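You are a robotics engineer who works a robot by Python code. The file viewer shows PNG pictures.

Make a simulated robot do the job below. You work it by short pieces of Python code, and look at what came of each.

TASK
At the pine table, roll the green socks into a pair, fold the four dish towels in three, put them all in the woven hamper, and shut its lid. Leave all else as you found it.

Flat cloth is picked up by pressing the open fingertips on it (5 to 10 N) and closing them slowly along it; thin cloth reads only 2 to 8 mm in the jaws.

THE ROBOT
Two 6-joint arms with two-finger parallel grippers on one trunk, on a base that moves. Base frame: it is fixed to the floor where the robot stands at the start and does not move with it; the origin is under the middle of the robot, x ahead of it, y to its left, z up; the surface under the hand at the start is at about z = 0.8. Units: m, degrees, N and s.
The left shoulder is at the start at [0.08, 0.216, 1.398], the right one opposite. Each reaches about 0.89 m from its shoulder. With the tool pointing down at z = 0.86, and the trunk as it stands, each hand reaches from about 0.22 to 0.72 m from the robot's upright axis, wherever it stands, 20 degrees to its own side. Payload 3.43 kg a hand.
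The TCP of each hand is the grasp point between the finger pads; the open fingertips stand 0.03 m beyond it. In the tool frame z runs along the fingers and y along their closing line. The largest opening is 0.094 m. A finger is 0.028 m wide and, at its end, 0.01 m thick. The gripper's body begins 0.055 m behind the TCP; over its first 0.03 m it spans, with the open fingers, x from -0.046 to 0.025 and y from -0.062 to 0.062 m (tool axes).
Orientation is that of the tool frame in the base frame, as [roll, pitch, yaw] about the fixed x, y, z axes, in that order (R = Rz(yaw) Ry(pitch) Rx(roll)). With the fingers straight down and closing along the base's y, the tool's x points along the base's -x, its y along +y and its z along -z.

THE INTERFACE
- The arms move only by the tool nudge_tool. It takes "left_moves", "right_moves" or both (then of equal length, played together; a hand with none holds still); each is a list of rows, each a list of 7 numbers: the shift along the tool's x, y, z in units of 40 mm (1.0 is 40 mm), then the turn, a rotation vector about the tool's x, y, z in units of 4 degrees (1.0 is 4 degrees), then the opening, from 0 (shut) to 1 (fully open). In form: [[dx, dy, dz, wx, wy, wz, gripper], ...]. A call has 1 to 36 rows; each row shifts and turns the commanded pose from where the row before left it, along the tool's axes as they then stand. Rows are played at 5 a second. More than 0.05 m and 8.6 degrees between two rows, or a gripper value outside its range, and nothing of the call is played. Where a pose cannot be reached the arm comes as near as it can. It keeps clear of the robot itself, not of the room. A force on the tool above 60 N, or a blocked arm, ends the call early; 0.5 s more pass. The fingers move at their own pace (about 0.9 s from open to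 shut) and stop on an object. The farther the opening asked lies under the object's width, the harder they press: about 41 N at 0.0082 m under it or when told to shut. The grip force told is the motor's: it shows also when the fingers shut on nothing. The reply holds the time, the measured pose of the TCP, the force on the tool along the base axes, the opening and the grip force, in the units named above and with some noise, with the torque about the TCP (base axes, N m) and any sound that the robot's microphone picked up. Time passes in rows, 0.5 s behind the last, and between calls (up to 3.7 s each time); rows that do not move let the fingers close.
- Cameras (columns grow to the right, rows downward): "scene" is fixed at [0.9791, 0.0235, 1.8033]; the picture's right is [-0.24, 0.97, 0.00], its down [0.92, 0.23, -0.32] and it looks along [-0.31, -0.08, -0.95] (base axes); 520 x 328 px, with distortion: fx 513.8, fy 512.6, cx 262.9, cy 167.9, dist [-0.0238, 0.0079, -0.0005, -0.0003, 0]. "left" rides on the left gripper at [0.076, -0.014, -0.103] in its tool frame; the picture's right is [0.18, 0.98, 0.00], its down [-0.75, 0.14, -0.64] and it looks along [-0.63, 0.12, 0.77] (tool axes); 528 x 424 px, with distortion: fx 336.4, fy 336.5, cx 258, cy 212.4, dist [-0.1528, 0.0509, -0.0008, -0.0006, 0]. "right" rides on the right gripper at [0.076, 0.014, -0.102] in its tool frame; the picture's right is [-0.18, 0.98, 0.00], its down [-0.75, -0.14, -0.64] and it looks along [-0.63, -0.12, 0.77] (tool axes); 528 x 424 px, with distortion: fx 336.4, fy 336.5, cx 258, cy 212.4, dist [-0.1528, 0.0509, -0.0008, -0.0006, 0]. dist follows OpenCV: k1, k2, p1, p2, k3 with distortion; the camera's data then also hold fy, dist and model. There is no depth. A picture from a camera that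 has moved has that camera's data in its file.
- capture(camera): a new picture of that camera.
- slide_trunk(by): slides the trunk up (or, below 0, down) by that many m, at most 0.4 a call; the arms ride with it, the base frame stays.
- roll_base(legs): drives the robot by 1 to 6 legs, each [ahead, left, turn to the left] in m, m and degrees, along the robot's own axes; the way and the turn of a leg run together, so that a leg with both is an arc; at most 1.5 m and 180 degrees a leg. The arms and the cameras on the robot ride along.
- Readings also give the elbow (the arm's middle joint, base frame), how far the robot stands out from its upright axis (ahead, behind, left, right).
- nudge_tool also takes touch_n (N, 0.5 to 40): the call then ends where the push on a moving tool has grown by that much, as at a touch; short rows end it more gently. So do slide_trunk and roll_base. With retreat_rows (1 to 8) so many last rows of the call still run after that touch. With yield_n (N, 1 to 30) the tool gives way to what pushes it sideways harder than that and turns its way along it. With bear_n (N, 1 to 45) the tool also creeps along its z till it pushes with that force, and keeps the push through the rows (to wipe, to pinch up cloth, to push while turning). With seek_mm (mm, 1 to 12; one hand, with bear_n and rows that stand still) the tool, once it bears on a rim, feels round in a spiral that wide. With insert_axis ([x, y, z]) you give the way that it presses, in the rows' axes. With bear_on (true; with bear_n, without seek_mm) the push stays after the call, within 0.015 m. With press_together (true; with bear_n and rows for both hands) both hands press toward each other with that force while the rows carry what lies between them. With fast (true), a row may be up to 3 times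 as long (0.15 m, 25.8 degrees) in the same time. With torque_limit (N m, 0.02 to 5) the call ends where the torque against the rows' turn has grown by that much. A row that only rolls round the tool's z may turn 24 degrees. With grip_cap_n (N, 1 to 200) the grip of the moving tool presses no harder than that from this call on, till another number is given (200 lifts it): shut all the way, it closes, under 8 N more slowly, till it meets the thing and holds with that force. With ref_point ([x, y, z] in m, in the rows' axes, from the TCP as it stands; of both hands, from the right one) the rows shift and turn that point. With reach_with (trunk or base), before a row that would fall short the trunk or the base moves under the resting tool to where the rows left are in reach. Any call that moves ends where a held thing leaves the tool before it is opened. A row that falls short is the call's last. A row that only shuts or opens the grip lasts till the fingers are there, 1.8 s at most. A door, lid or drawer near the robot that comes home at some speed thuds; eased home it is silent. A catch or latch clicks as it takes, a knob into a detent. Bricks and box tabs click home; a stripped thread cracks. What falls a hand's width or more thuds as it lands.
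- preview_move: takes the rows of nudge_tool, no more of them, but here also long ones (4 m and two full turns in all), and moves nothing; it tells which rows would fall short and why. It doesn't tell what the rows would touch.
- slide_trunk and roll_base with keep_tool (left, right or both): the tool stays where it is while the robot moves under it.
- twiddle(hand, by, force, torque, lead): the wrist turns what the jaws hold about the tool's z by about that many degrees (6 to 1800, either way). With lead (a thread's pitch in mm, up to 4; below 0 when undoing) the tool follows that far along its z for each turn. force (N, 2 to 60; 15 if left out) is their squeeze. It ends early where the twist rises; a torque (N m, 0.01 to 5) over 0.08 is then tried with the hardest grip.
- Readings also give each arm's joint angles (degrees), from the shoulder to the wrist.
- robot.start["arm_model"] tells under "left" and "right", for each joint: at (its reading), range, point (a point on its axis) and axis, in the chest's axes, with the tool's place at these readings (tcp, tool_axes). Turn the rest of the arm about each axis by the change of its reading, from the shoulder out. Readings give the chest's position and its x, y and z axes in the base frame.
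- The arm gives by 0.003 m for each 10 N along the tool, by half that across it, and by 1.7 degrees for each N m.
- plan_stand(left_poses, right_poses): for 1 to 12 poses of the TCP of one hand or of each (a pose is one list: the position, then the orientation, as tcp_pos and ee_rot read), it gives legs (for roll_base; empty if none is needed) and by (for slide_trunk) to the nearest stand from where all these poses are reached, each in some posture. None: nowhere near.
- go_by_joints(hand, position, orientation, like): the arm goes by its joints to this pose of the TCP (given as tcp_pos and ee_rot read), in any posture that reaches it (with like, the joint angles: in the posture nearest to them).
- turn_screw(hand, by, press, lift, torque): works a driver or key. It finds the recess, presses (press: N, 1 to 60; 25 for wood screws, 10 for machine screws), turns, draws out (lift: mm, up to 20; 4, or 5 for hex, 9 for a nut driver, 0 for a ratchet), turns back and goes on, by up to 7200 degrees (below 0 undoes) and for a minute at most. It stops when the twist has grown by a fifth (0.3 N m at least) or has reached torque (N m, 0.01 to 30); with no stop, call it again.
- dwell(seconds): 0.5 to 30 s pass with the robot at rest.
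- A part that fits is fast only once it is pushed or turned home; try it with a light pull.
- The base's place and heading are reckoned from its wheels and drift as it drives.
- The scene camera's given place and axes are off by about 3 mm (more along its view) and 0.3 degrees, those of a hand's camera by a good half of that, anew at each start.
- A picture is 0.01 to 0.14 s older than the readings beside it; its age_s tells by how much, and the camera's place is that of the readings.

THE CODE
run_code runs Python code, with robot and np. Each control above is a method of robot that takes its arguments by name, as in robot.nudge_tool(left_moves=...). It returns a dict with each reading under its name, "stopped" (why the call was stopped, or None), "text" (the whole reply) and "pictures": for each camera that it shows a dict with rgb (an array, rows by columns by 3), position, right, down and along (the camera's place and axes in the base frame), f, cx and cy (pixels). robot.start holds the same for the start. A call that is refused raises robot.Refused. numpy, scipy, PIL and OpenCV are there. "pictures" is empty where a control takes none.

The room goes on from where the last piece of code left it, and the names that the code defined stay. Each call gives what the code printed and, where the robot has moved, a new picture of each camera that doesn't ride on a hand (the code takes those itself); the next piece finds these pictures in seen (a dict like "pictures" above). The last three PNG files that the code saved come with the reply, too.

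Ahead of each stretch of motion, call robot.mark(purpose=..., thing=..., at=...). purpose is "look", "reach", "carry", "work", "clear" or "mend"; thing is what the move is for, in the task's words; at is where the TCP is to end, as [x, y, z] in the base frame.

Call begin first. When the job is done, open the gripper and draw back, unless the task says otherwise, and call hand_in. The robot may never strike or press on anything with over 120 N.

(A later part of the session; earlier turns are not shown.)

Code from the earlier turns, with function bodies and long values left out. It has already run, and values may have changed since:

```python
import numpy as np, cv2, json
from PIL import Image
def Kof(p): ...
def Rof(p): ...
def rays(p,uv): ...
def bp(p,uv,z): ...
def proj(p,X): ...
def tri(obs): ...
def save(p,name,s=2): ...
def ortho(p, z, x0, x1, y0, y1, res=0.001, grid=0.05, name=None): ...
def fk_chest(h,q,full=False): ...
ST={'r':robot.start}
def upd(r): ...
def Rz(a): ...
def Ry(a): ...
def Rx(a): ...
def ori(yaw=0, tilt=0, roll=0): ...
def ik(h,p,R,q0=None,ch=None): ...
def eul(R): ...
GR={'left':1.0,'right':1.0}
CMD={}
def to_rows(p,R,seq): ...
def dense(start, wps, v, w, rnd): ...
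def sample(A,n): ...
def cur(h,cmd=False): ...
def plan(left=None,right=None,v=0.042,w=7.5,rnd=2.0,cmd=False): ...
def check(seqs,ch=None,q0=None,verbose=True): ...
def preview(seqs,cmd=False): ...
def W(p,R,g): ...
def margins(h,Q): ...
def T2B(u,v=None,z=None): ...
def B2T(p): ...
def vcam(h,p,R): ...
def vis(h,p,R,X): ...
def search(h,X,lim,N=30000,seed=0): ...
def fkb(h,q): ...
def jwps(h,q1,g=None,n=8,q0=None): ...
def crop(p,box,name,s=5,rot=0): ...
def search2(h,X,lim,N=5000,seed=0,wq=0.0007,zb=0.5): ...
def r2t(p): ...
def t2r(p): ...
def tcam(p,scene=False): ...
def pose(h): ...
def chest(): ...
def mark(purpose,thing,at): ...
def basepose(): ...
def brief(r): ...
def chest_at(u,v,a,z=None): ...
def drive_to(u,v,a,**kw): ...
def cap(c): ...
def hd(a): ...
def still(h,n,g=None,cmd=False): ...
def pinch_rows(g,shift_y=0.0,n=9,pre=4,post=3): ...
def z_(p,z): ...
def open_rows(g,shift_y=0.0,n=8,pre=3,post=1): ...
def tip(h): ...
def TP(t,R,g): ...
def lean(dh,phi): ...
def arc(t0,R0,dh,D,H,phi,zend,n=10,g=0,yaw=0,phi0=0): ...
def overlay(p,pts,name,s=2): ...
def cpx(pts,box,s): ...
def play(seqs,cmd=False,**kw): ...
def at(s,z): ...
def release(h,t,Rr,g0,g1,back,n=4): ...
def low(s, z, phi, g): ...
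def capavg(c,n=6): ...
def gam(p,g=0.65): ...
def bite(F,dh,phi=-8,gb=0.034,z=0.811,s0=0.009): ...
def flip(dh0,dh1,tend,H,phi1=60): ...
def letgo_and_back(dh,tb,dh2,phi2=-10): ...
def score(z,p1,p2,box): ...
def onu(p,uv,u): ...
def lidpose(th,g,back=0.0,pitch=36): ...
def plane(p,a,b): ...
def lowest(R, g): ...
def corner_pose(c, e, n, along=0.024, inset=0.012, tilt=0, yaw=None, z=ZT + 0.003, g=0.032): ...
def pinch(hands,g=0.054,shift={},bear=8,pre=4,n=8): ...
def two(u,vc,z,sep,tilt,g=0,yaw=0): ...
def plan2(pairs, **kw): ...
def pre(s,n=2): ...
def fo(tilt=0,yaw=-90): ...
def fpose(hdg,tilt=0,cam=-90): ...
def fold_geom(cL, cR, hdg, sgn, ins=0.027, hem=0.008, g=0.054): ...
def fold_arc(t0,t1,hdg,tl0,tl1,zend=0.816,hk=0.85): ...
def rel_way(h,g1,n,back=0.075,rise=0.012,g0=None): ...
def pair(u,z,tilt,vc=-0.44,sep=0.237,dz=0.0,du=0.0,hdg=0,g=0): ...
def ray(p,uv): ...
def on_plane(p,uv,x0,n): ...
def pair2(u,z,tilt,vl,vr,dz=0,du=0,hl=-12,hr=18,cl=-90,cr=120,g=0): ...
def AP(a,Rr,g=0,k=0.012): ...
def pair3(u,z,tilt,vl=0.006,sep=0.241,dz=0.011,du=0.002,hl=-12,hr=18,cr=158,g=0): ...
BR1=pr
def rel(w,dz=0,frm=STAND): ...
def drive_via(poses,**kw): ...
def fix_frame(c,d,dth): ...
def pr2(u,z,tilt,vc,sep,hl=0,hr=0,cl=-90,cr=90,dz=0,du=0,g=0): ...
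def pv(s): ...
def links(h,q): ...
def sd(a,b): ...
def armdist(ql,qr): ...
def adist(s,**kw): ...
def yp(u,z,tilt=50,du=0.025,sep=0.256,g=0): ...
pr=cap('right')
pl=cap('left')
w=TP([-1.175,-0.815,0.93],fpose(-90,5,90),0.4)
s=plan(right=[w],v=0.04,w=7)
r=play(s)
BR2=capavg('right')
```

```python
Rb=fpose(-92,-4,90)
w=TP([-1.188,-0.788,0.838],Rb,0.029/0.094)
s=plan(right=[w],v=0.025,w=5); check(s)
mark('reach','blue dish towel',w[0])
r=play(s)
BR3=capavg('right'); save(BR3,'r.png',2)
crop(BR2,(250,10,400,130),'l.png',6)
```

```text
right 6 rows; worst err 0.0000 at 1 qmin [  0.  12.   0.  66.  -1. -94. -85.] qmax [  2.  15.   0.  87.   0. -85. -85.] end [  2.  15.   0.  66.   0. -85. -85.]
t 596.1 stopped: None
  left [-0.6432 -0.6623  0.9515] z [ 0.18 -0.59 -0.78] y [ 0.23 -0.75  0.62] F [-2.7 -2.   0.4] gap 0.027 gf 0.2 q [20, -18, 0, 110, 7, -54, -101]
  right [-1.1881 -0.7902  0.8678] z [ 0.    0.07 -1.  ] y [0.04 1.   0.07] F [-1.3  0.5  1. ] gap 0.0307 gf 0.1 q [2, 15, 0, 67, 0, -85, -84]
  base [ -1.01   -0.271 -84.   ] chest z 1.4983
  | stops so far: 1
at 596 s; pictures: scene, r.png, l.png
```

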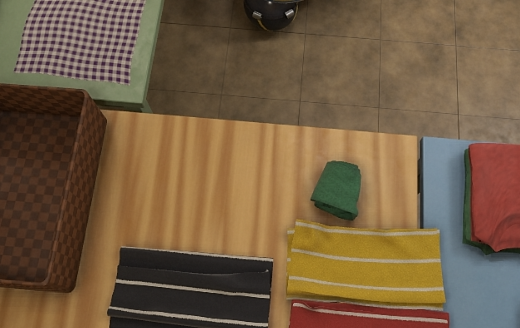

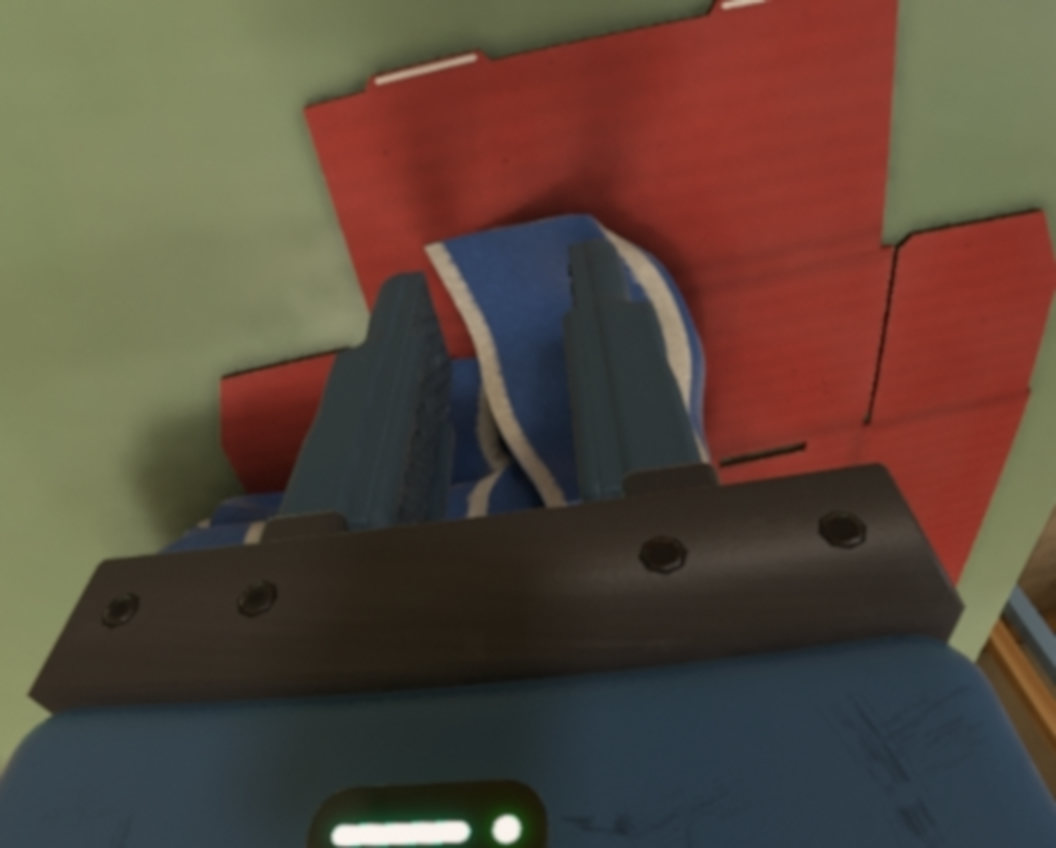

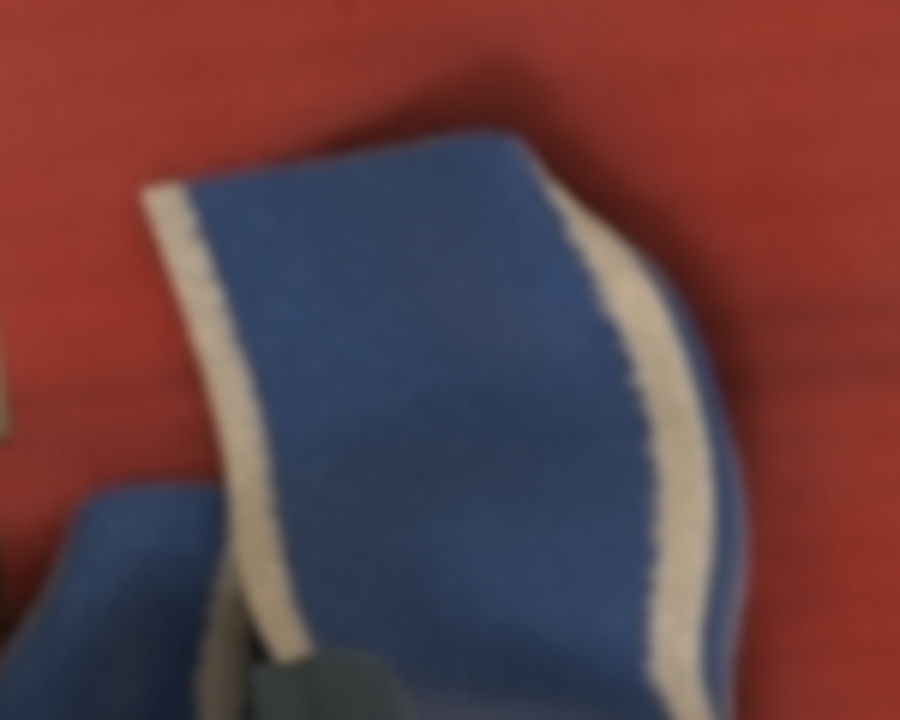

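```python
print('corner',tri([(BR2,(273.5,41.2)),(BR3,(212.3,122.8))]))
print('fold',tri([(BR2,(336,32.8)),(BR3,(296,107.5))]))
print('card',tri([(BR2,(188,88.5)),(BR3,(111,188.5))]),tri([(BR2,(520,55.5)),(BR3,(521,105.5))]))
print('slot',tri([(BR2,(379,154)),(BR3,(360.5,231))]))
print('under',tri([(BR2,(287,90.5)),(BR3,(239,179))]))
o=ortho(BR3,0.805,-1.25,-1.10,-0.87,-0.72,res=0.00015,grid=0.02,name='s.png')
```

```text
corner (array([-1.1923, -0.8104,  0.7985]), [0.000427661758665004, 0.00042766175866483183])
fold (array([-1.1944, -0.7656,  0.81  ]), [0.000592445041274961, 0.0005924450412749793])
card (array([-1.1662, -0.886 ,  0.7955]), [0.0005644650806152125, 0.0005644650806157579]) (array([-1.1611, -0.6283,  0.7986]), [0.0004227897925827215, 0.00042278979258268955])
slot (array([-1.0852, -0.7319,  0.7974]), [0.0003071171498645847, 0.00030711714986462877])
under (array([-1.1539, -0.8055,  0.8001]), [0.0004826337406586053, 0.0004826337406584724])
at 596 s; pictures: s.png
```

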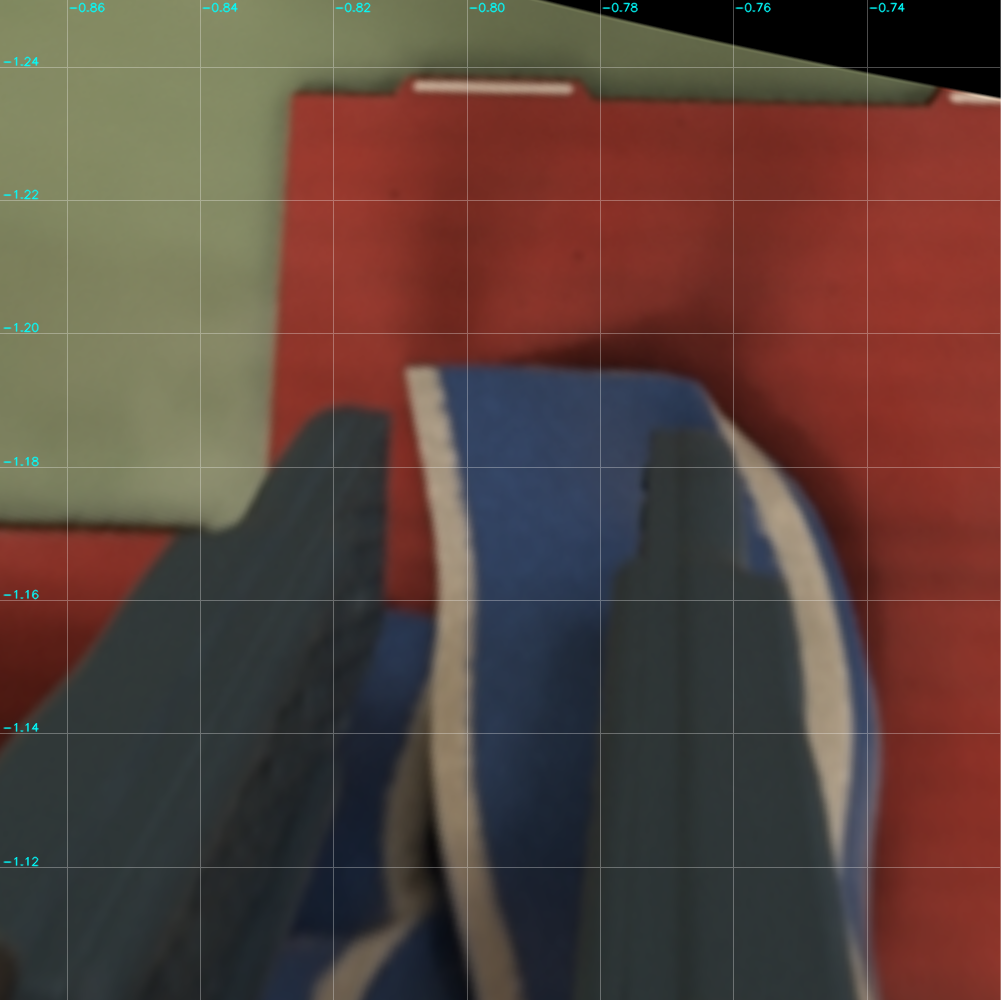

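```python
Rb=fpose(-88,-4,90); g=0.030
w=TP([-1.185,-0.7862,0.806],Rb,g/0.094)
s=plan(right=[w],v=0.012,w=4,rnd=1); check(s)
mark('reach','blue dish towel',w[0])
r=play(s)
BR4=cap('right'); save(BR4,'l.png',2)
def pinch2(hands,g,still={},bear=7,pre=5,step=0.004):
    # still[h]=+1/-1: the finger on that side (tool y) stays where it is
    n=max(2,int(round((g-0.012)/step))); gs=list(np.linspace(g,0.012,n+1)); mv={}
    for h in hands:
        k=still.get(h,0); rows=[[0,0,0,0,0,0,g/0.094]]*pre
        for a,b in zip(gs[:-1],gs[1:]): rows.append([0,k*(a-b)/2/0.04,0,0,0,0,b/0.094])
        rows+= [[0,k*0.002/0.04,0,0,0,0,0]]*2+[[0,0,0,0,0,0,0]]*2
        mv[h+'_moves']=rows
    r=upd(robot.nudge_tool(**mv,bear_n=bear))
    for h in hands: GR[h]=0; CMD.pop(h,None)
    brief(r); return r
```

```text
right 4 rows; worst err 0.0000 at 2 qmin [  2.  15.   0.  58.   0. -84. -88.] qmax [  2.  17.   0.  65.   0. -78. -85.] end [  2.  17.   0.  58.   0. -78. -88.]
t 598.0 stopped: None
  left [-0.6431 -0.6621  0.9516] z [ 0.18 -0.59 -0.78] y [ 0.23 -0.75  0.62] F [-2.7 -2.   0.4] gap 0.027 gf 0.0 q [20, -18, 0, 110, 7, -54, -101]
  right [-1.1846 -0.7878  0.8361] z [-0.    0.07 -1.  ] y [-0.03  1.    0.07] F [-2.5 -0.8  0.8] gap 0.0299 gf 0.1 q [2, 16, 0, 58, 0, -78, -88]
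  base [ -1.01   -0.271 -84.   ] chest z 1.4983
  | stops so far: 1
at 598 s; pictures: scene, l.png
```

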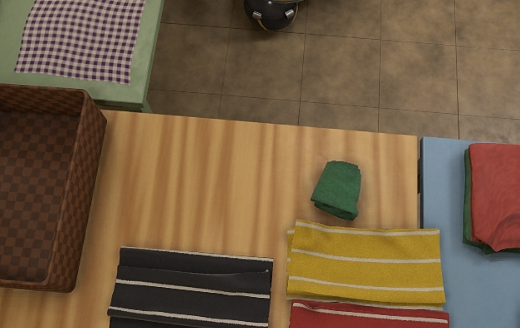

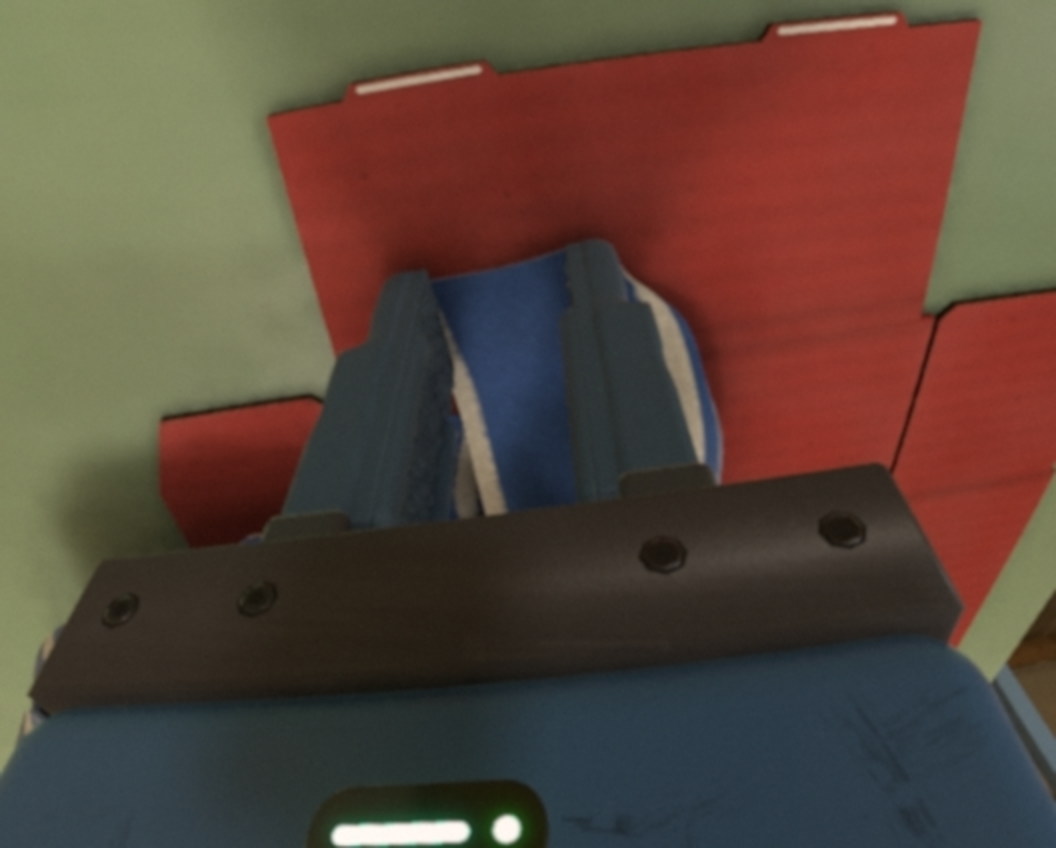

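```python
mark('reach','blue dish towel',pose('right')[0])
r=pinch2(['right'],g,still={'right':1},bear=7,pre=5)
print(tip('right'))
pr=cap('right'); save(pr,'r.png',2)
```

```text
t 600.8 stopped: None
  left [-0.643  -0.6618  0.9517] z [ 0.18 -0.59 -0.78] y [ 0.23 -0.75  0.62] F [-2.3 -2.1  0.7] gap 0.027 gf 0.1 q [20, -18, 0, 109, 7, -54, -101]
  right [-1.1848 -0.7766  0.8346] z [-0.    0.06 -1.  ] y [-0.03  1.    0.06] F [-1.  -3.   5.2] gap 0.0006 gf 0.7 q [2, 14, 0, 61, 0, -79, -88]
  base [ -1.01   -0.271 -84.   ] chest z 1.4983
  | stops so far: 1
[-1.1849 -0.7747  0.8047]
at 601 s; pictures: scene, r.png
```

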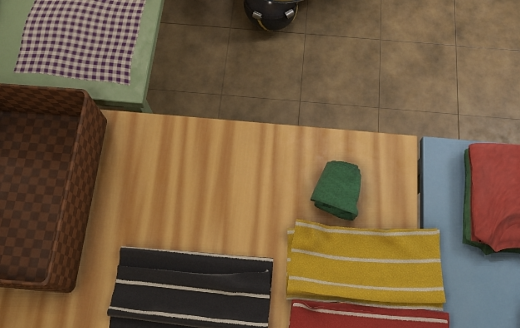

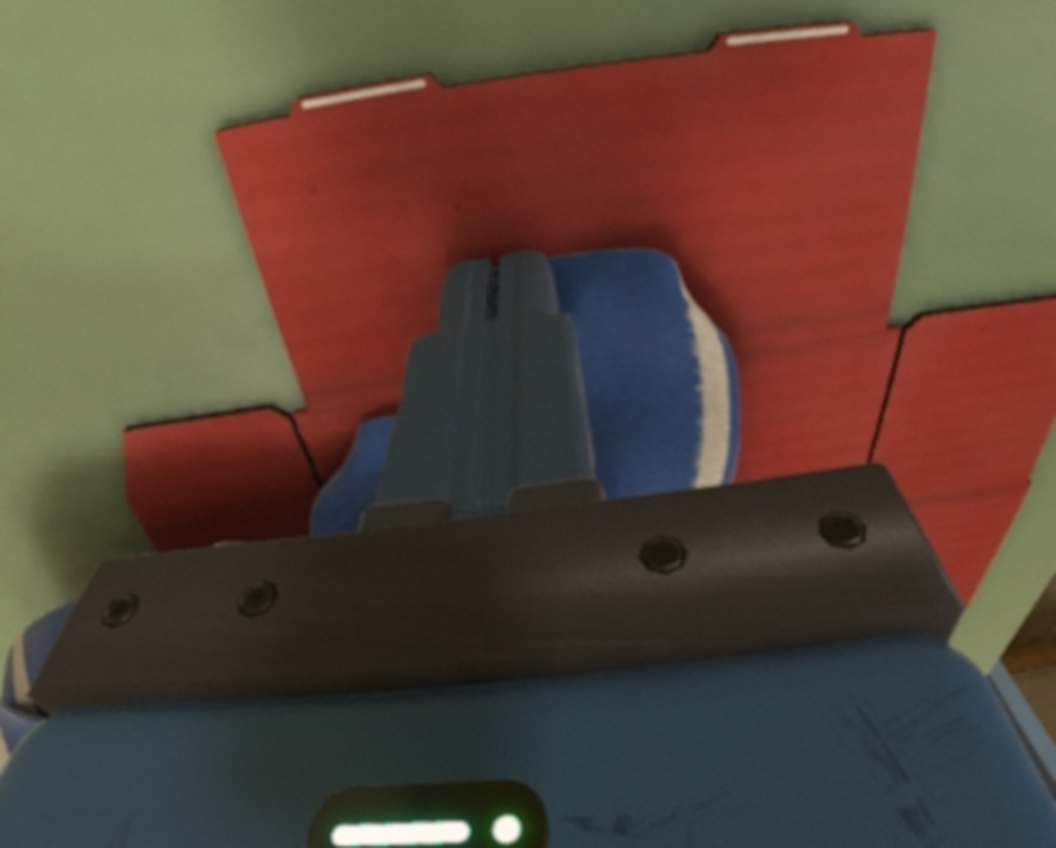

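```python
BR5=capavg('right')
a=ortho(BR3,0.803,-1.25,-1.08,-0.87,-0.70,res=0.0003,grid=0.02,name='l.png')
b=ortho(BR5,0.803,-1.25,-1.08,-0.87,-0.70,res=0.0003,grid=0.02,name='r.png')
Image.fromarray(np.hstack([np.array(Image.open('l.png')),np.array(Image.open('r.png'))])).save('s.png')
```

```text
at 601 s; pictures: l.png, r.png, s.png
```

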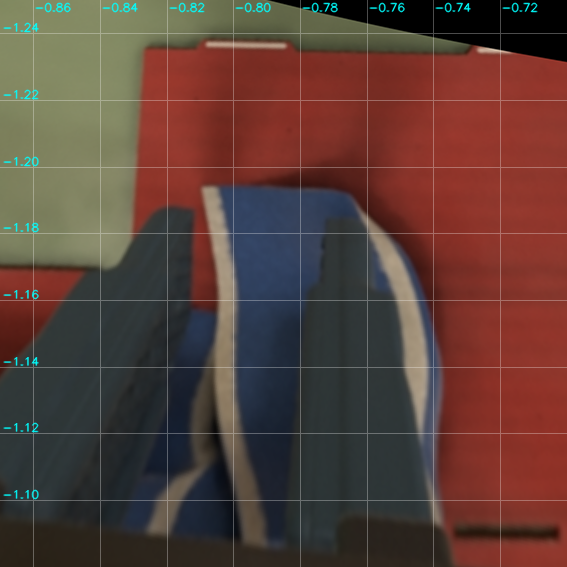

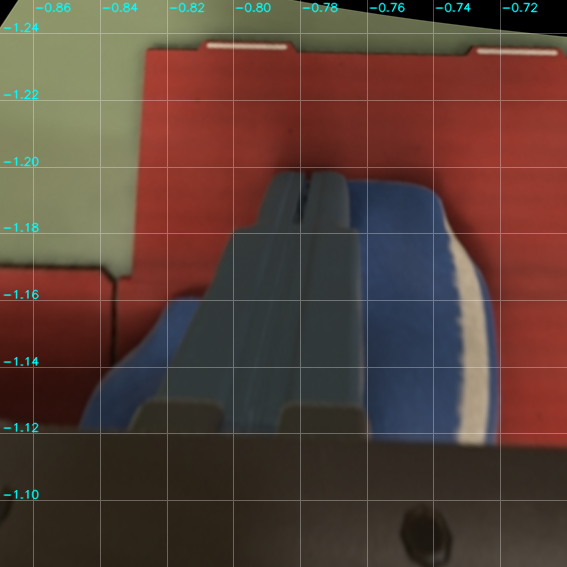

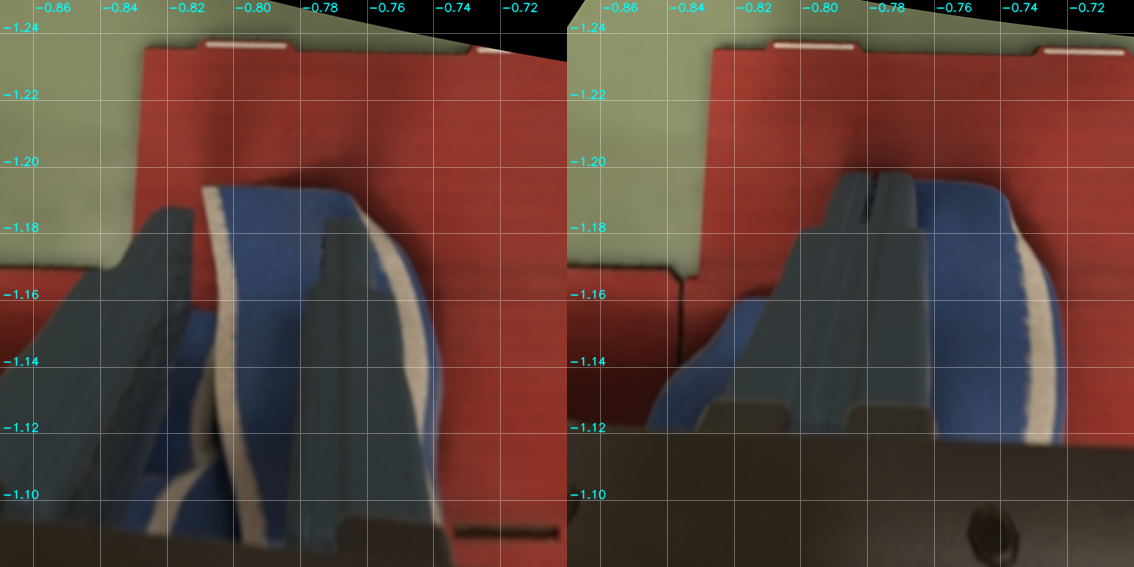

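```python
g=0.056; Rb=fpose(-86,0,90)
w=[TP([-1.185,-0.772,0.83],fpose(-87,-2,90),0.15),TP([-1.185,-0.748,0.834],Rb,g/0.094),TP([-1.185,-0.748,0.832],Rb,g/0.094),TP([-1.185,-0.748,0.808],Rb,g/0.094)]
s=plan(right=w,v=0.011,w=4,rnd=0.8); s=pre(s,1); check(s)
mark('mend','blue dish towel: pinch its corner again',w[-1][0])
r=play(s)
pr=cap('right'); save(pr,'r.png',2)
```

```text
right 9 rows; worst err 0.0000 at 0 qmin [  1.   6.   0.  61.   0. -84. -90.] qmax [  2.  14.   0.  78.   0. -79. -88.] end [  1.   6.   0.  72.   0. -79. -90.]
t 603.0 stopped: None
  left [-0.6431 -0.6621  0.9517] z [ 0.18 -0.59 -0.78] y [ 0.23 -0.75  0.62] F [-2.3 -1.8  0.6] gap 0.027 gf 0.1 q [20, -18, 0, 110, 7, -54, -101]
  right [-1.1848 -0.7457  0.835 ] z [-0.    0.01 -1.  ] y [-0.07  1.    0.01] F [-1.5  1.2  0.5] gap 0.056 gf 0.3 q [1, 6, 0, 72, 0, -78, -89]
  base [ -1.01   -0.271 -84.   ] chest z 1.4983
  | stops so far: 1
at 603 s; pictures: scene, r.png
```

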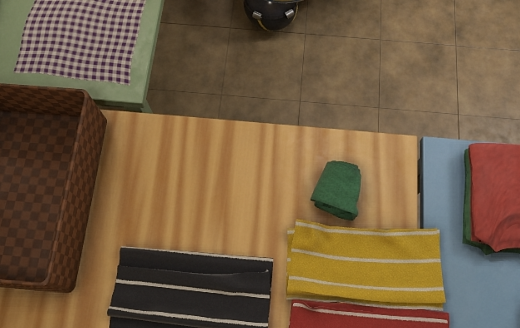

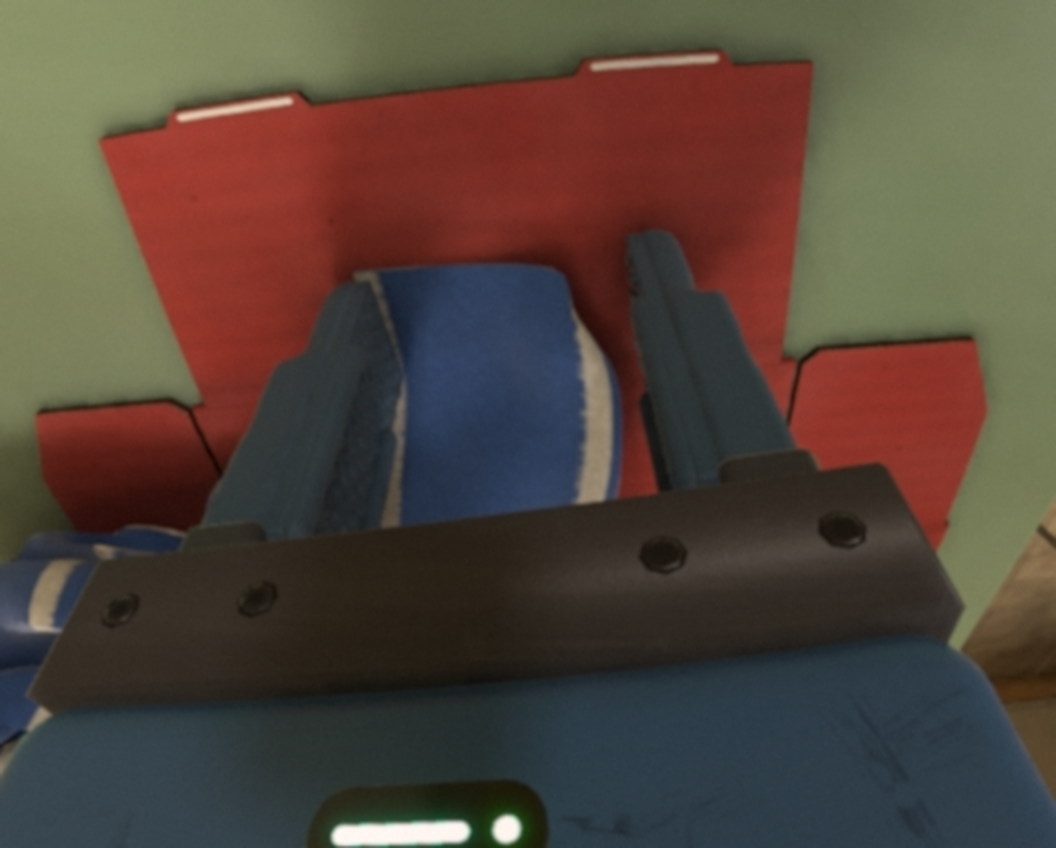

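```python
r=pinch2(['right'],g,still={'right':1},bear=7,pre=5,step=0.0055)
print(tip('right'))
pr=cap('right'); save(pr,'r.png',2)
```

```text
t 606.6 stopped: None
  left [-0.6429 -0.6619  0.9518] z [ 0.18 -0.59 -0.78] y [ 0.23 -0.75  0.62] F [-2.  -1.9  0.8] gap 0.027 gf 0.0 q [20, -18, 0, 110, 7, -54, -101]
  right [-1.1865 -0.7222  0.8343] z [ 0.   -0.01 -1.  ] y [-0.07  1.   -0.01] F [-1.1 -3.3  8.5] gap 0.0081 gf 19.2 q [1, 2, 0, 77, 0, -78, -90]
  base [ -1.01   -0.271 -84.   ] chest z 1.4984
  | stops so far: 1
[-1.1865 -0.7225  0.8043]
at 607 s; pictures: scene, r.png
```

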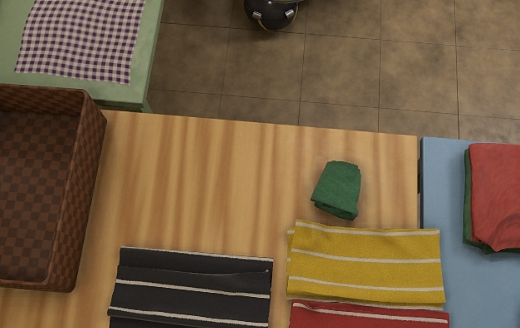

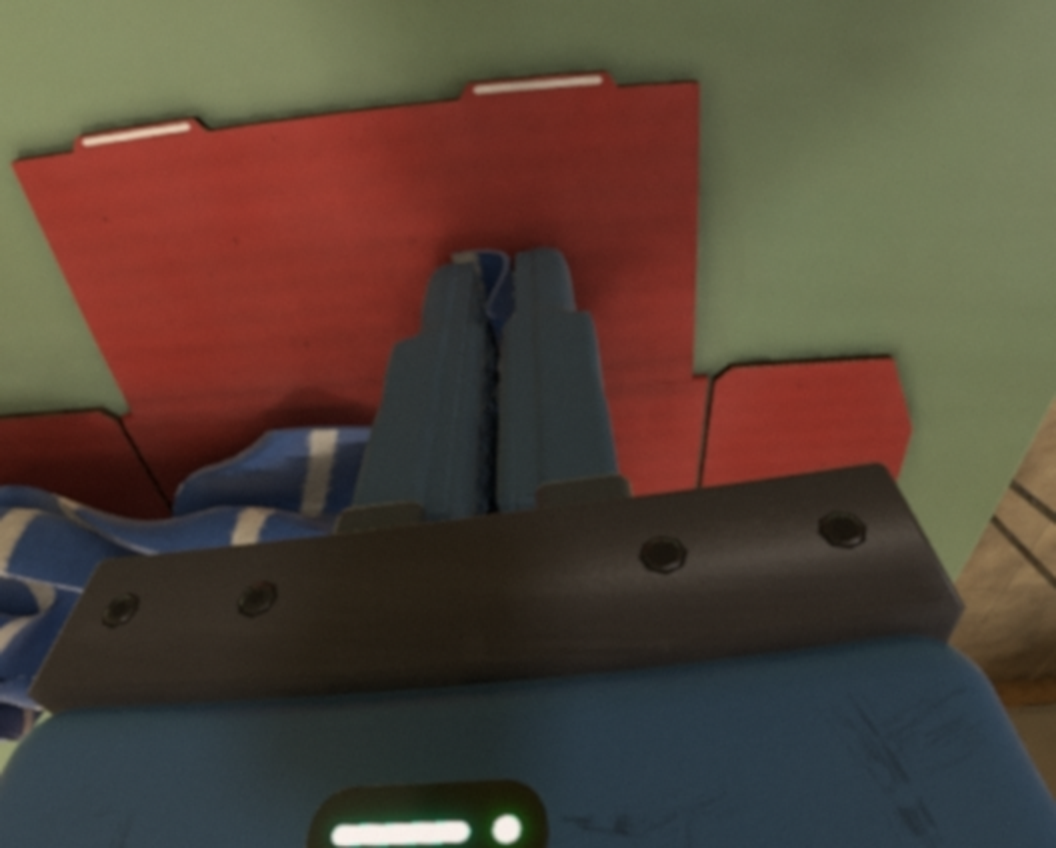

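```python
def BP(a,l,z):
    u,v,th=basepose(); return Rz(th)@np.array([a,l,0])+[u,v,z]
th=basepose()[2]
wr=[TP([-1.175,-0.74,0.88],fpose(-86,0,90),0),TP([-1.12,-0.82,1.06],fpose(-85,15,90),0),TP([-1.08,-0.87,1.28],fpose(-84,38,90),0),TP(BP(0.62,-0.04,1.41),fpose(th,50,90),0)]
wl=[TP(BP(0.47,0.30,1.05),fpose(th-5,60,-50),0.4),TP(BP(0.47,0.10,1.19),ori(th-32,90),0.45)]
s=plan(left=wl,right=wr,v=0.028,w=6); 
s={'left':still('left',2,GR['left'])+s['left'],'right':still('right',2,0)+s['right']}
check(s); print(min(adist(s)))
mark('carry','blue dish towel',wr[-1][0])
r=play(s)
r=upd(robot.dwell(seconds=1.5))
pr=cap('right'); pl=cap('left'); save(pr,'r.png',2); save(pl,'l.png',2)
```

```text
left 28 rows; worst err 0.0000 at 24 qmin [   2.  -26.    0.  109.    7.  -54. -101.] qmax [ 27. -18.   0. 129.  72. -36. -68.] end [  2. -26.   0. 128.  72. -36. -68.]
right 28 rows; worst err 0.0052 at 23 qmin [ -26.    2.    0.   77.  -21. -115.  -90.] qmax [  1.  44.   0. 126.   0. -78. -82.] end [ -26.   44.    0.  119.  -21. -115.  -82.]
0.258
left hand would fall short: row 9, 10, 11, 12, 13 (row 9: the arm would meet the robot's body; short by 0.003 m and 1.0 degrees; another posture of the arm reaches the last pose; with reach_with the robot looks for a place from which the rows are in reach)
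right hand would fall short: row 23 (row 23: joint 5 at its end (1 is at the shoulder); short by 0.029 m and 2.0 degrees; another posture of the arm reaches the last pose; with reach_with the robot looks for a place from which the rows are in reach)
Traceback (most recent call last):
  File "code225", line 10, in <module>
    r=play(s)
  File "code38", line 6, in play
    if 'every row is in reach' not in t and not kw.get('force'): print(t); raise RuntimeError('preview')
                                                                           ^^^^^^^^^^^^^^^^^^^^^^^^^^^^^
RuntimeError: preview
at 607 s; pictures: scene
```

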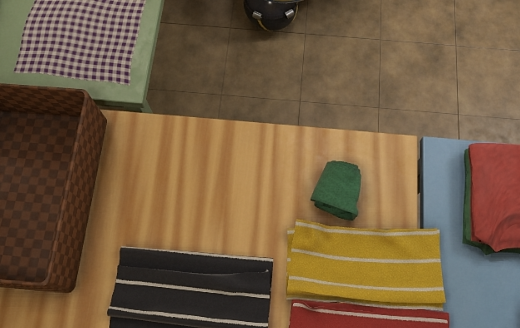

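```python
wr=[TP([-1.175,-0.74,0.88],fpose(-86,0,90),0),TP([-1.12,-0.83,1.06],fpose(-85,20,90),0),TP([-1.08,-0.88,1.28],fpose(-84,44,90),0),TP(BP(0.64,-0.04,1.40),fpose(th,54,90),0)]
wl=[TP(BP(0.52,0.27,1.05),fpose(th-5,56,-50),0.4),TP(BP(0.51,0.08,1.18),ori(th-30,90),0.45)]
s=plan(left=wl,right=wr,v=0.028,w=6); 
s={'left':still('left',2,GR['left'])+s['left'],'right':still('right',2,0)+s['right']}
check(s); print(min(adist(s)))
mark('carry','blue dish towel',wr[-1][0])
r=play(s)
r=upd(robot.dwell(seconds=1.5))
pr=cap('right'); pl=cap('left'); save(pr,'r.png',2); save(pl,'l.png',2)
```

```text
left 28 rows; worst err 0.0000 at 23 qmin [  -5.  -20.    0.  109.    7.  -55. -101.] qmax [ 20. -15.   0. 124.  64. -28. -61.] end [ -5. -20.   0. 123.  64. -28. -61.]
right 28 rows; worst err 0.0000 at 14 qmin [ -25.    2.    0.   77.  -21. -109.  -90.] qmax [  1.  42.   0. 126.   0. -78. -81.] end [ -25.   42.    0.  118.  -21. -107.  -81.]
0.261
t 612.7 stopped: None
  left [-0.8657 -0.7429  1.1797] z [-0.4  -0.92  0.  ] y [ 0.92 -0.4  -0.  ] F [-2.7 -3.1 -4.5] gap 0.0409 gf 0.1 q [-5, -20, 0, 122, 64, -27, -61]
  right [-0.9872 -0.894   1.4114] z [ 0.08 -0.8  -0.6 ] y [-0.06  0.59 -0.8 ] F [-0.3 -0.4 -3.3] gap 0.0075 gf 16.9 q [-24, 42, 0, 117, -20, -107, -81]
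  base [ -1.01   -0.271 -84.   ] chest z 1.4983
  | stops so far: 1
at 615 s; pictures: scene, r.png, l.png
```

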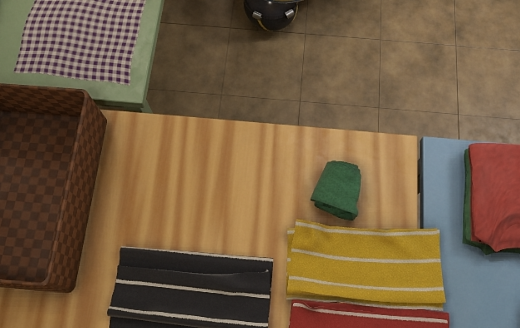

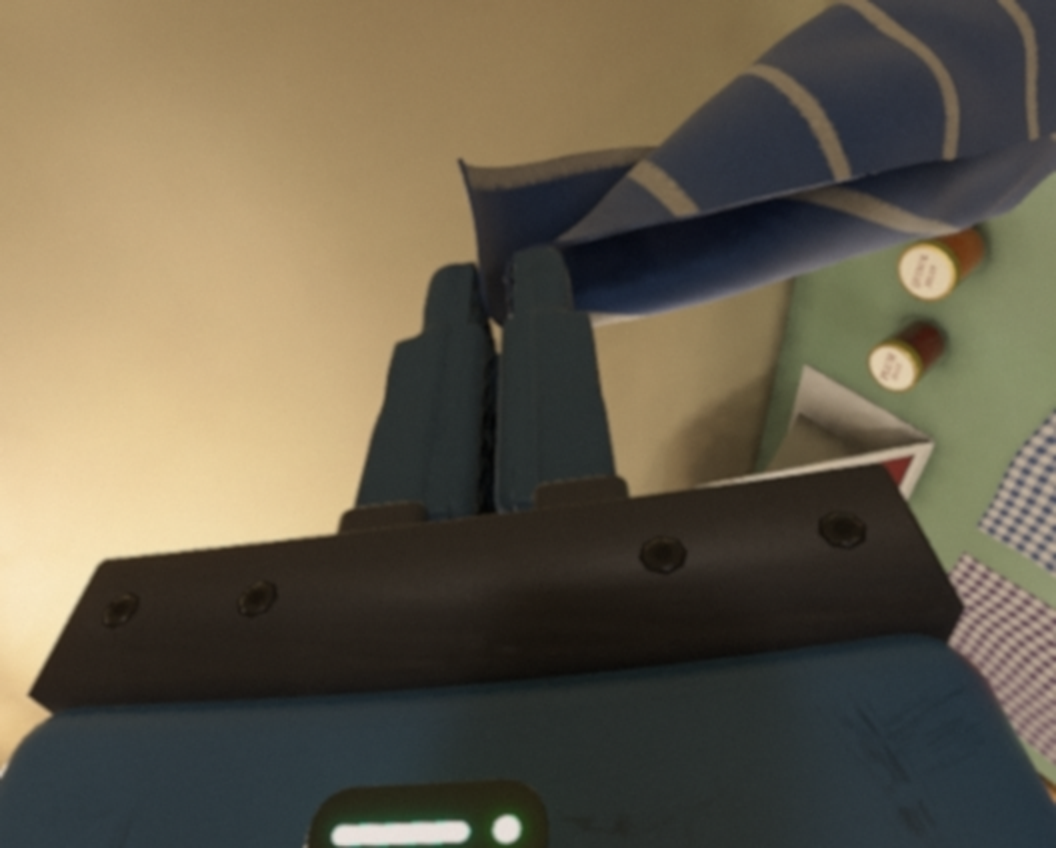

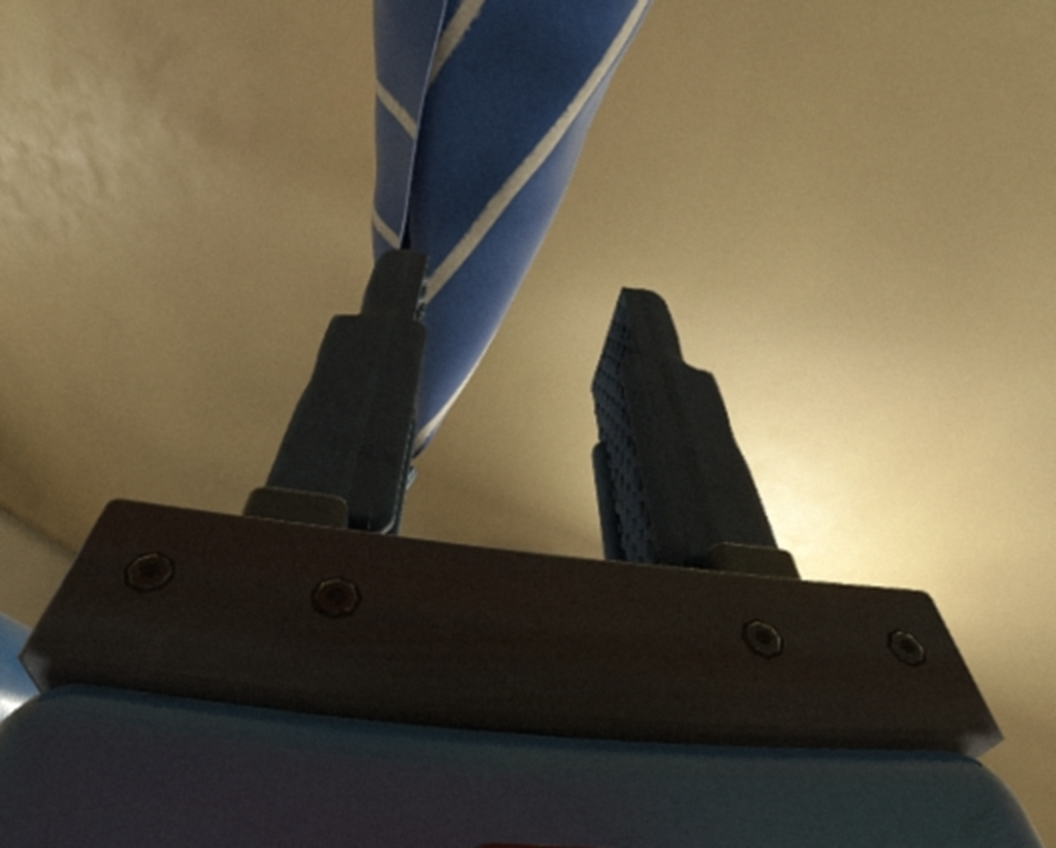

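```python
U=0.26
zz=[(U,1.245,52),(U-0.15,1.08,44),(U+0.04,0.93,48),(U-0.12,0.822,52)]
for b in [(-0.35,-0.24,-22),(-0.37,-0.26,-16),(-0.37,-0.30,-12),(-0.34,-0.28,-16),(-0.36,-0.36,-6)]:
    ch=chest_at(*b,1.498); out=[]
    ql=np.array([0,20,0,120,0,-80,-90.]); qr=np.array([0,20,0,120,0,-80,-90.])
    for u,z,tl in zz:
        wl,wr=pr2(u,z,tl,-0.415,0.255,hr=-10)
        ql,el=ik('left',wl[0],wl[1],ql,ch); qr,er=ik('right',wr[0],wr[1],qr,ch)
        out.append('%.3f/%.3f L(%d,%d,%d,%d) R(%d,%d,%d,%d) d%.2f'%(el,er,ql[0],ql[1],ql[3],ql[5],qr[0],qr[1],qr[3],qr[5],armdist(ql,qr)[0]))
    print(b); print('  '+'\n  '.join(out))
```

```text
(-0.35, -0.24, -22)
  0.000/0.000 L(-16,14,128,-97) R(-16,25,110,-84) d0.22
  0.000/0.000 L(-34,-12,129,-89) R(-13,-4,121,-73) d0.22
  0.000/0.000 L(-12,5,81,-49) R(-17,24,55,-31) d0.22
  0.000/0.000 L(-33,-7,72,-48) R(-14,1,62,-12) d0.22
(-0.37, -0.26, -16)
  0.000/0.000 L(-18,18,123,-94) R(-13,24,111,-84) d0.22
  0.000/0.000 L(-33,-8,126,-86) R(-11,-5,122,-73) d0.23
  0.000/0.000 L(-14,10,74,-46) R(-13,22,57,-32) d0.22
  0.000/0.000 L(-32,-3,68,-42) R(-12,0,64,-13) d0.22
(-0.37, -0.3, -12)
  0.000/0.000 L(-17,17,124,-93) R(-14,22,115,-86) d0.22
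  0.000/0.000 L(-31,-11,128,-83) R(-14,-7,125,-74) d0.23
  0.000/0.000 L(-14,10,75,-44) R(-13,19,62,-35) d0.22
  0.000/0.000 L(-30,-5,71,-37) R(-15,-2,67,-17) d0.22
(-0.34, -0.28, -16)
  0.000/0.000 L(-18,13,130,-96) R(-15,21,118,-87) d0.22
  0.000/0.000 L(-35,-14,131,-86) R(-14,-10,127,-74) d0.23
  0.000/0.000 L(-14,4,82,-47) R(-15,16,66,-36) d0.22
  0.000/0.000 L(-34,-9,74,-44) R(-15,-4,69,-15) d0.22
(-0.36, -0.36, -6)
  0.000/0.000 L(-15,16,126,-92) R(-16,19,120,-90) d0.22
  0.000/0.000 L(-27,-14,131,-78) R(-21,-11,129,-76) d0.23
  0.000/0.000 L(-13,8,77,-41) R(-15,14,70,-40) d0.22
  0.000/0.000 L(-26,-9,74,-30) R(-21,-6,71,-25) d0.22
at 615 s; pictures: none, as the robot has not moved
```

```python
mark('carry','blue dish towel',[0.26,-0.444,1.42])
r=drive_via([(-0.56,-0.17,-38),(-0.35,-0.25,-14)])
r=upd(robot.dwell(seconds=1.5))
ps=cap('scene'); pr=cap('right'); pl=cap('left')
im=np.array(Image.fromarray(ps['rgb']).resize((1560,984),Image.LANCZOS))
for h in ('left','right'):
    p,R=pose(h); g=ST['r'][h+'_finger_gap']
    pts=[p+0.03*R[:,2]+a*0.014*R[:,0]+b*(g/2+c*0.01)*R[:,1] for a in (-1,1) for b in (-1,1) for c in (0,1)]
    for x,y in proj(ps,pts): cv2.circle(im,(int(round(x*3+1)),int(round(y*3+1))),2,(255,0,0),-1)
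Image.fromarray(im).save('s.png'); save(pr,'r.png',1); save(pl,'l.png',1)
```

```text
t 619.7 stopped: None
  left [ 0.1347 -0.2783  1.1784] z [ 0.72 -0.69  0.  ] y [ 0.69  0.72 -0.  ] F [ 0.6 -2.6 -2.1] gap 0.0409 gf 0.1 q [-5, -20, 0, 122, 64, -27, -61]
  right [ 0.2352 -0.4439  1.4101] z [ 0.78 -0.2  -0.6 ] y [-0.58  0.15 -0.8 ] F [ 1.4 -0.3 -2.6] gap 0.0078 gf 19.0 q [-24, 42, 0, 117, -20, -107, -81]
  base [ -0.362  -0.248 -14.3  ] chest z 1.4983
  | stops so far: 1
at 623 s; pictures: scene, s.png, r.png, l.png
```

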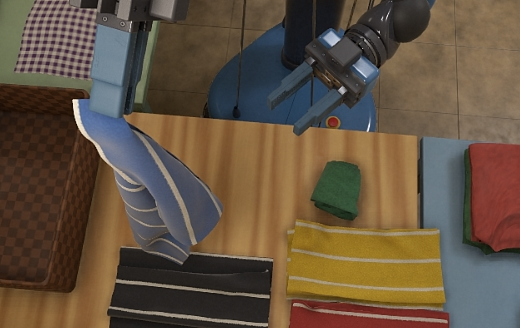

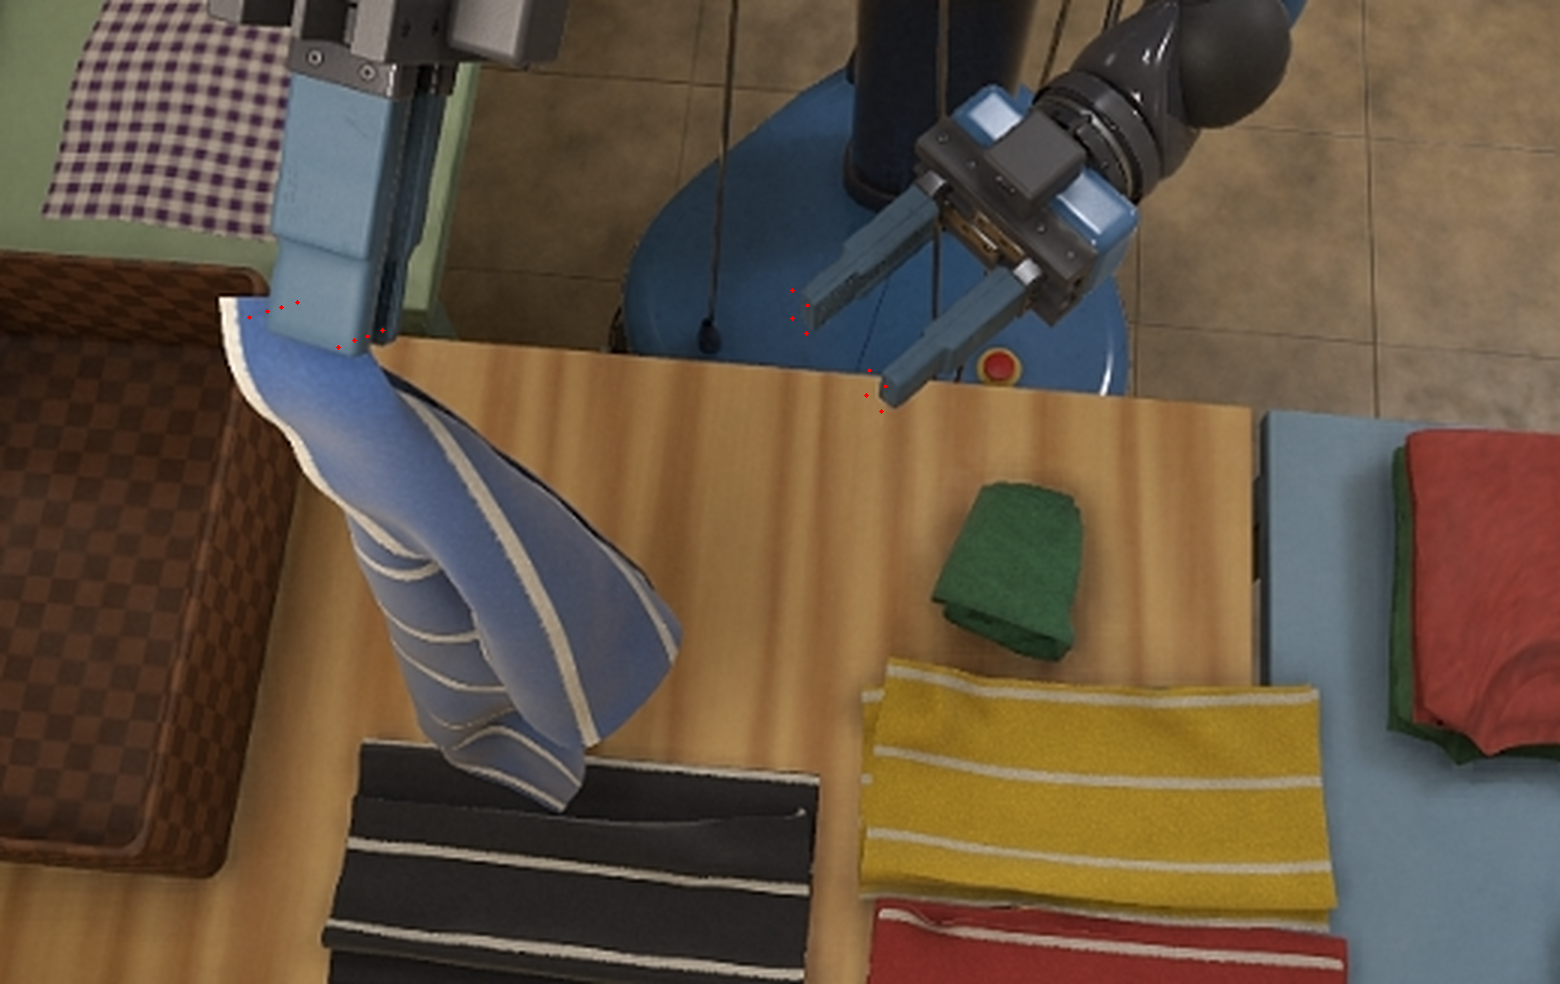

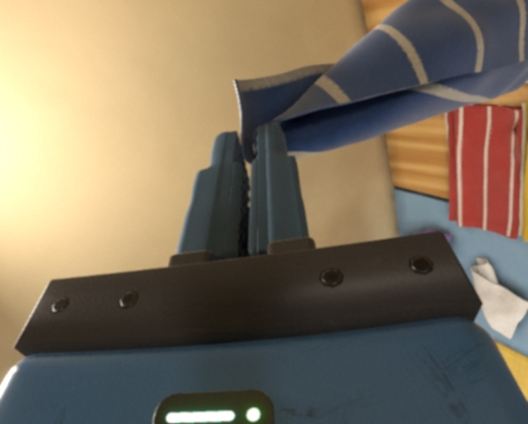

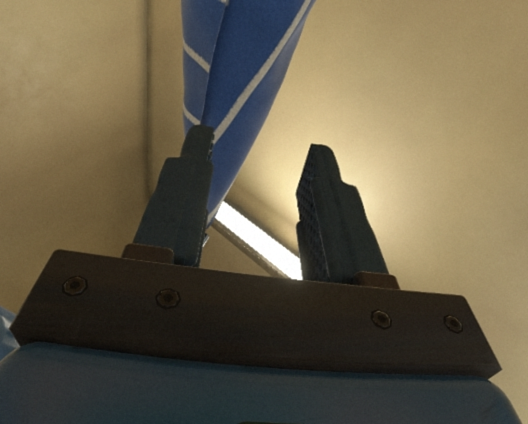

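```python
fix_frame(np.array([0.2,-0.37]),np.array([0.001,0.006]),0)
ps=cap('scene'); pr=cap('right'); pl=cap('left')
im=np.array(Image.fromarray(ps['rgb']).resize((2080,1312),Image.LANCZOS))
for h in ('left','right'):
    p,R=pose(h); g=ST['r'][h+'_finger_gap']
    pts=[p+0.03*R[:,2]+a*0.014*R[:,0]+b*(g/2+c*0.01)*R[:,1] for a in (-1,1) for b in (-1,1) for c in (0,1)]
    for x,y in proj(ps,pts): cv2.circle(im,(int(round(x*4+1.5)),int(round(y*4+1.5))),2,(255,0,0),-1)
Image.fromarray(im[250:700,250:1350]).save('l.png')
crop(ps,(100,150,240,280),'s.png',8); print(tip('right'),tip('left'),basepose())
for z in (1.12,1.16,1.2): print(z,bp(ps,[(197.5,249),(226,216),(160,213),(163,222)],z).round(3).tolist())
```

```text
Traceback (most recent call last):
  File "code229", line 1, in <module>
    fix_frame(np.array([0.2,-0.37]),np.array([0.001,0.006]),0)
    ~~~~~~~~~^^^^^^^^^^^^^^^^^^^^^^^^^^^^^^^^^^^^^^^^^^^^^^^^^
  File "code169", line 2, in fix_frame
    c=z_(c,0); d=np.r_[d[:2],0]; TH=FR['TH']-dth
  File "code21", line 5, in z_
    def z_(p,z): q=np.array(p,float).copy(); q[2]=z; return q
                                             ~^^^
IndexError: index 2 is out of bounds for axis 0 with size 2
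at 623 s; pictures: none, as the robot has not moved
```

```python
fix_frame(np.array([0.2,-0.37,0]),np.array([0.001,0.006,0]),0)
ps=cap('scene'); pr=cap('right'); pl=cap('left')
def overlay(ps,name,box=None,s=4):
    im=np.array(Image.fromarray(ps['rgb']).resize((520*s,328*s),Image.LANCZOS))
    for h in ('left','right'):
        p,R=pose(h); g=ST['r'][h+'_finger_gap']
        pts=[p+0.03*R[:,2]+a*0.014*R[:,0]+b*(g/2+c*0.01)*R[:,1] for a in (-1,1) for b in (-1,1) for c in (0,1)]
        for x,y in proj(ps,pts): cv2.circle(im,(int(round(x*s+(s-1)/2)),int(round(y*s+(s-1)/2))),2,(255,0,0),-1)
    if box: im=im[box[1]*s:box[3]*s,box[0]*s:box[2]*s]
    Image.fromarray(im).save(name)
overlay(ps,'l.png',(60,60,340,175))
crop(ps,(100,150,240,280),'s.png',8); print(tip('right'),tip('left'),basepose())
for z in (1.12,1.16,1.2): print(z,bp(ps,[(197.5,249),(226,216),(160,213),(163,222)],z).round(3).tolist())
```

```text
[ 0.2555 -0.4442  1.3937] [ 0.1539 -0.2934  1.1798] (np.float64(-0.3621319817506094), np.float64(-0.24122806723465579), -14.2)
1.12 [[0.328, -0.392, 1.12], [0.28, -0.36, 1.12], [0.283, -0.45, 1.12], [0.296, -0.444, 1.12]]
1.16 [[0.334, -0.387, 1.16], [0.289, -0.356, 1.16], [0.292, -0.441, 1.16], [0.304, -0.435, 1.16]]
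1.2 [[0.341, -0.381, 1.2], [0.298, -0.352, 1.2], [0.301, -0.432, 1.2], [0.312, -0.426, 1.2]]
at 626 s; pictures: l.png, s.png
```

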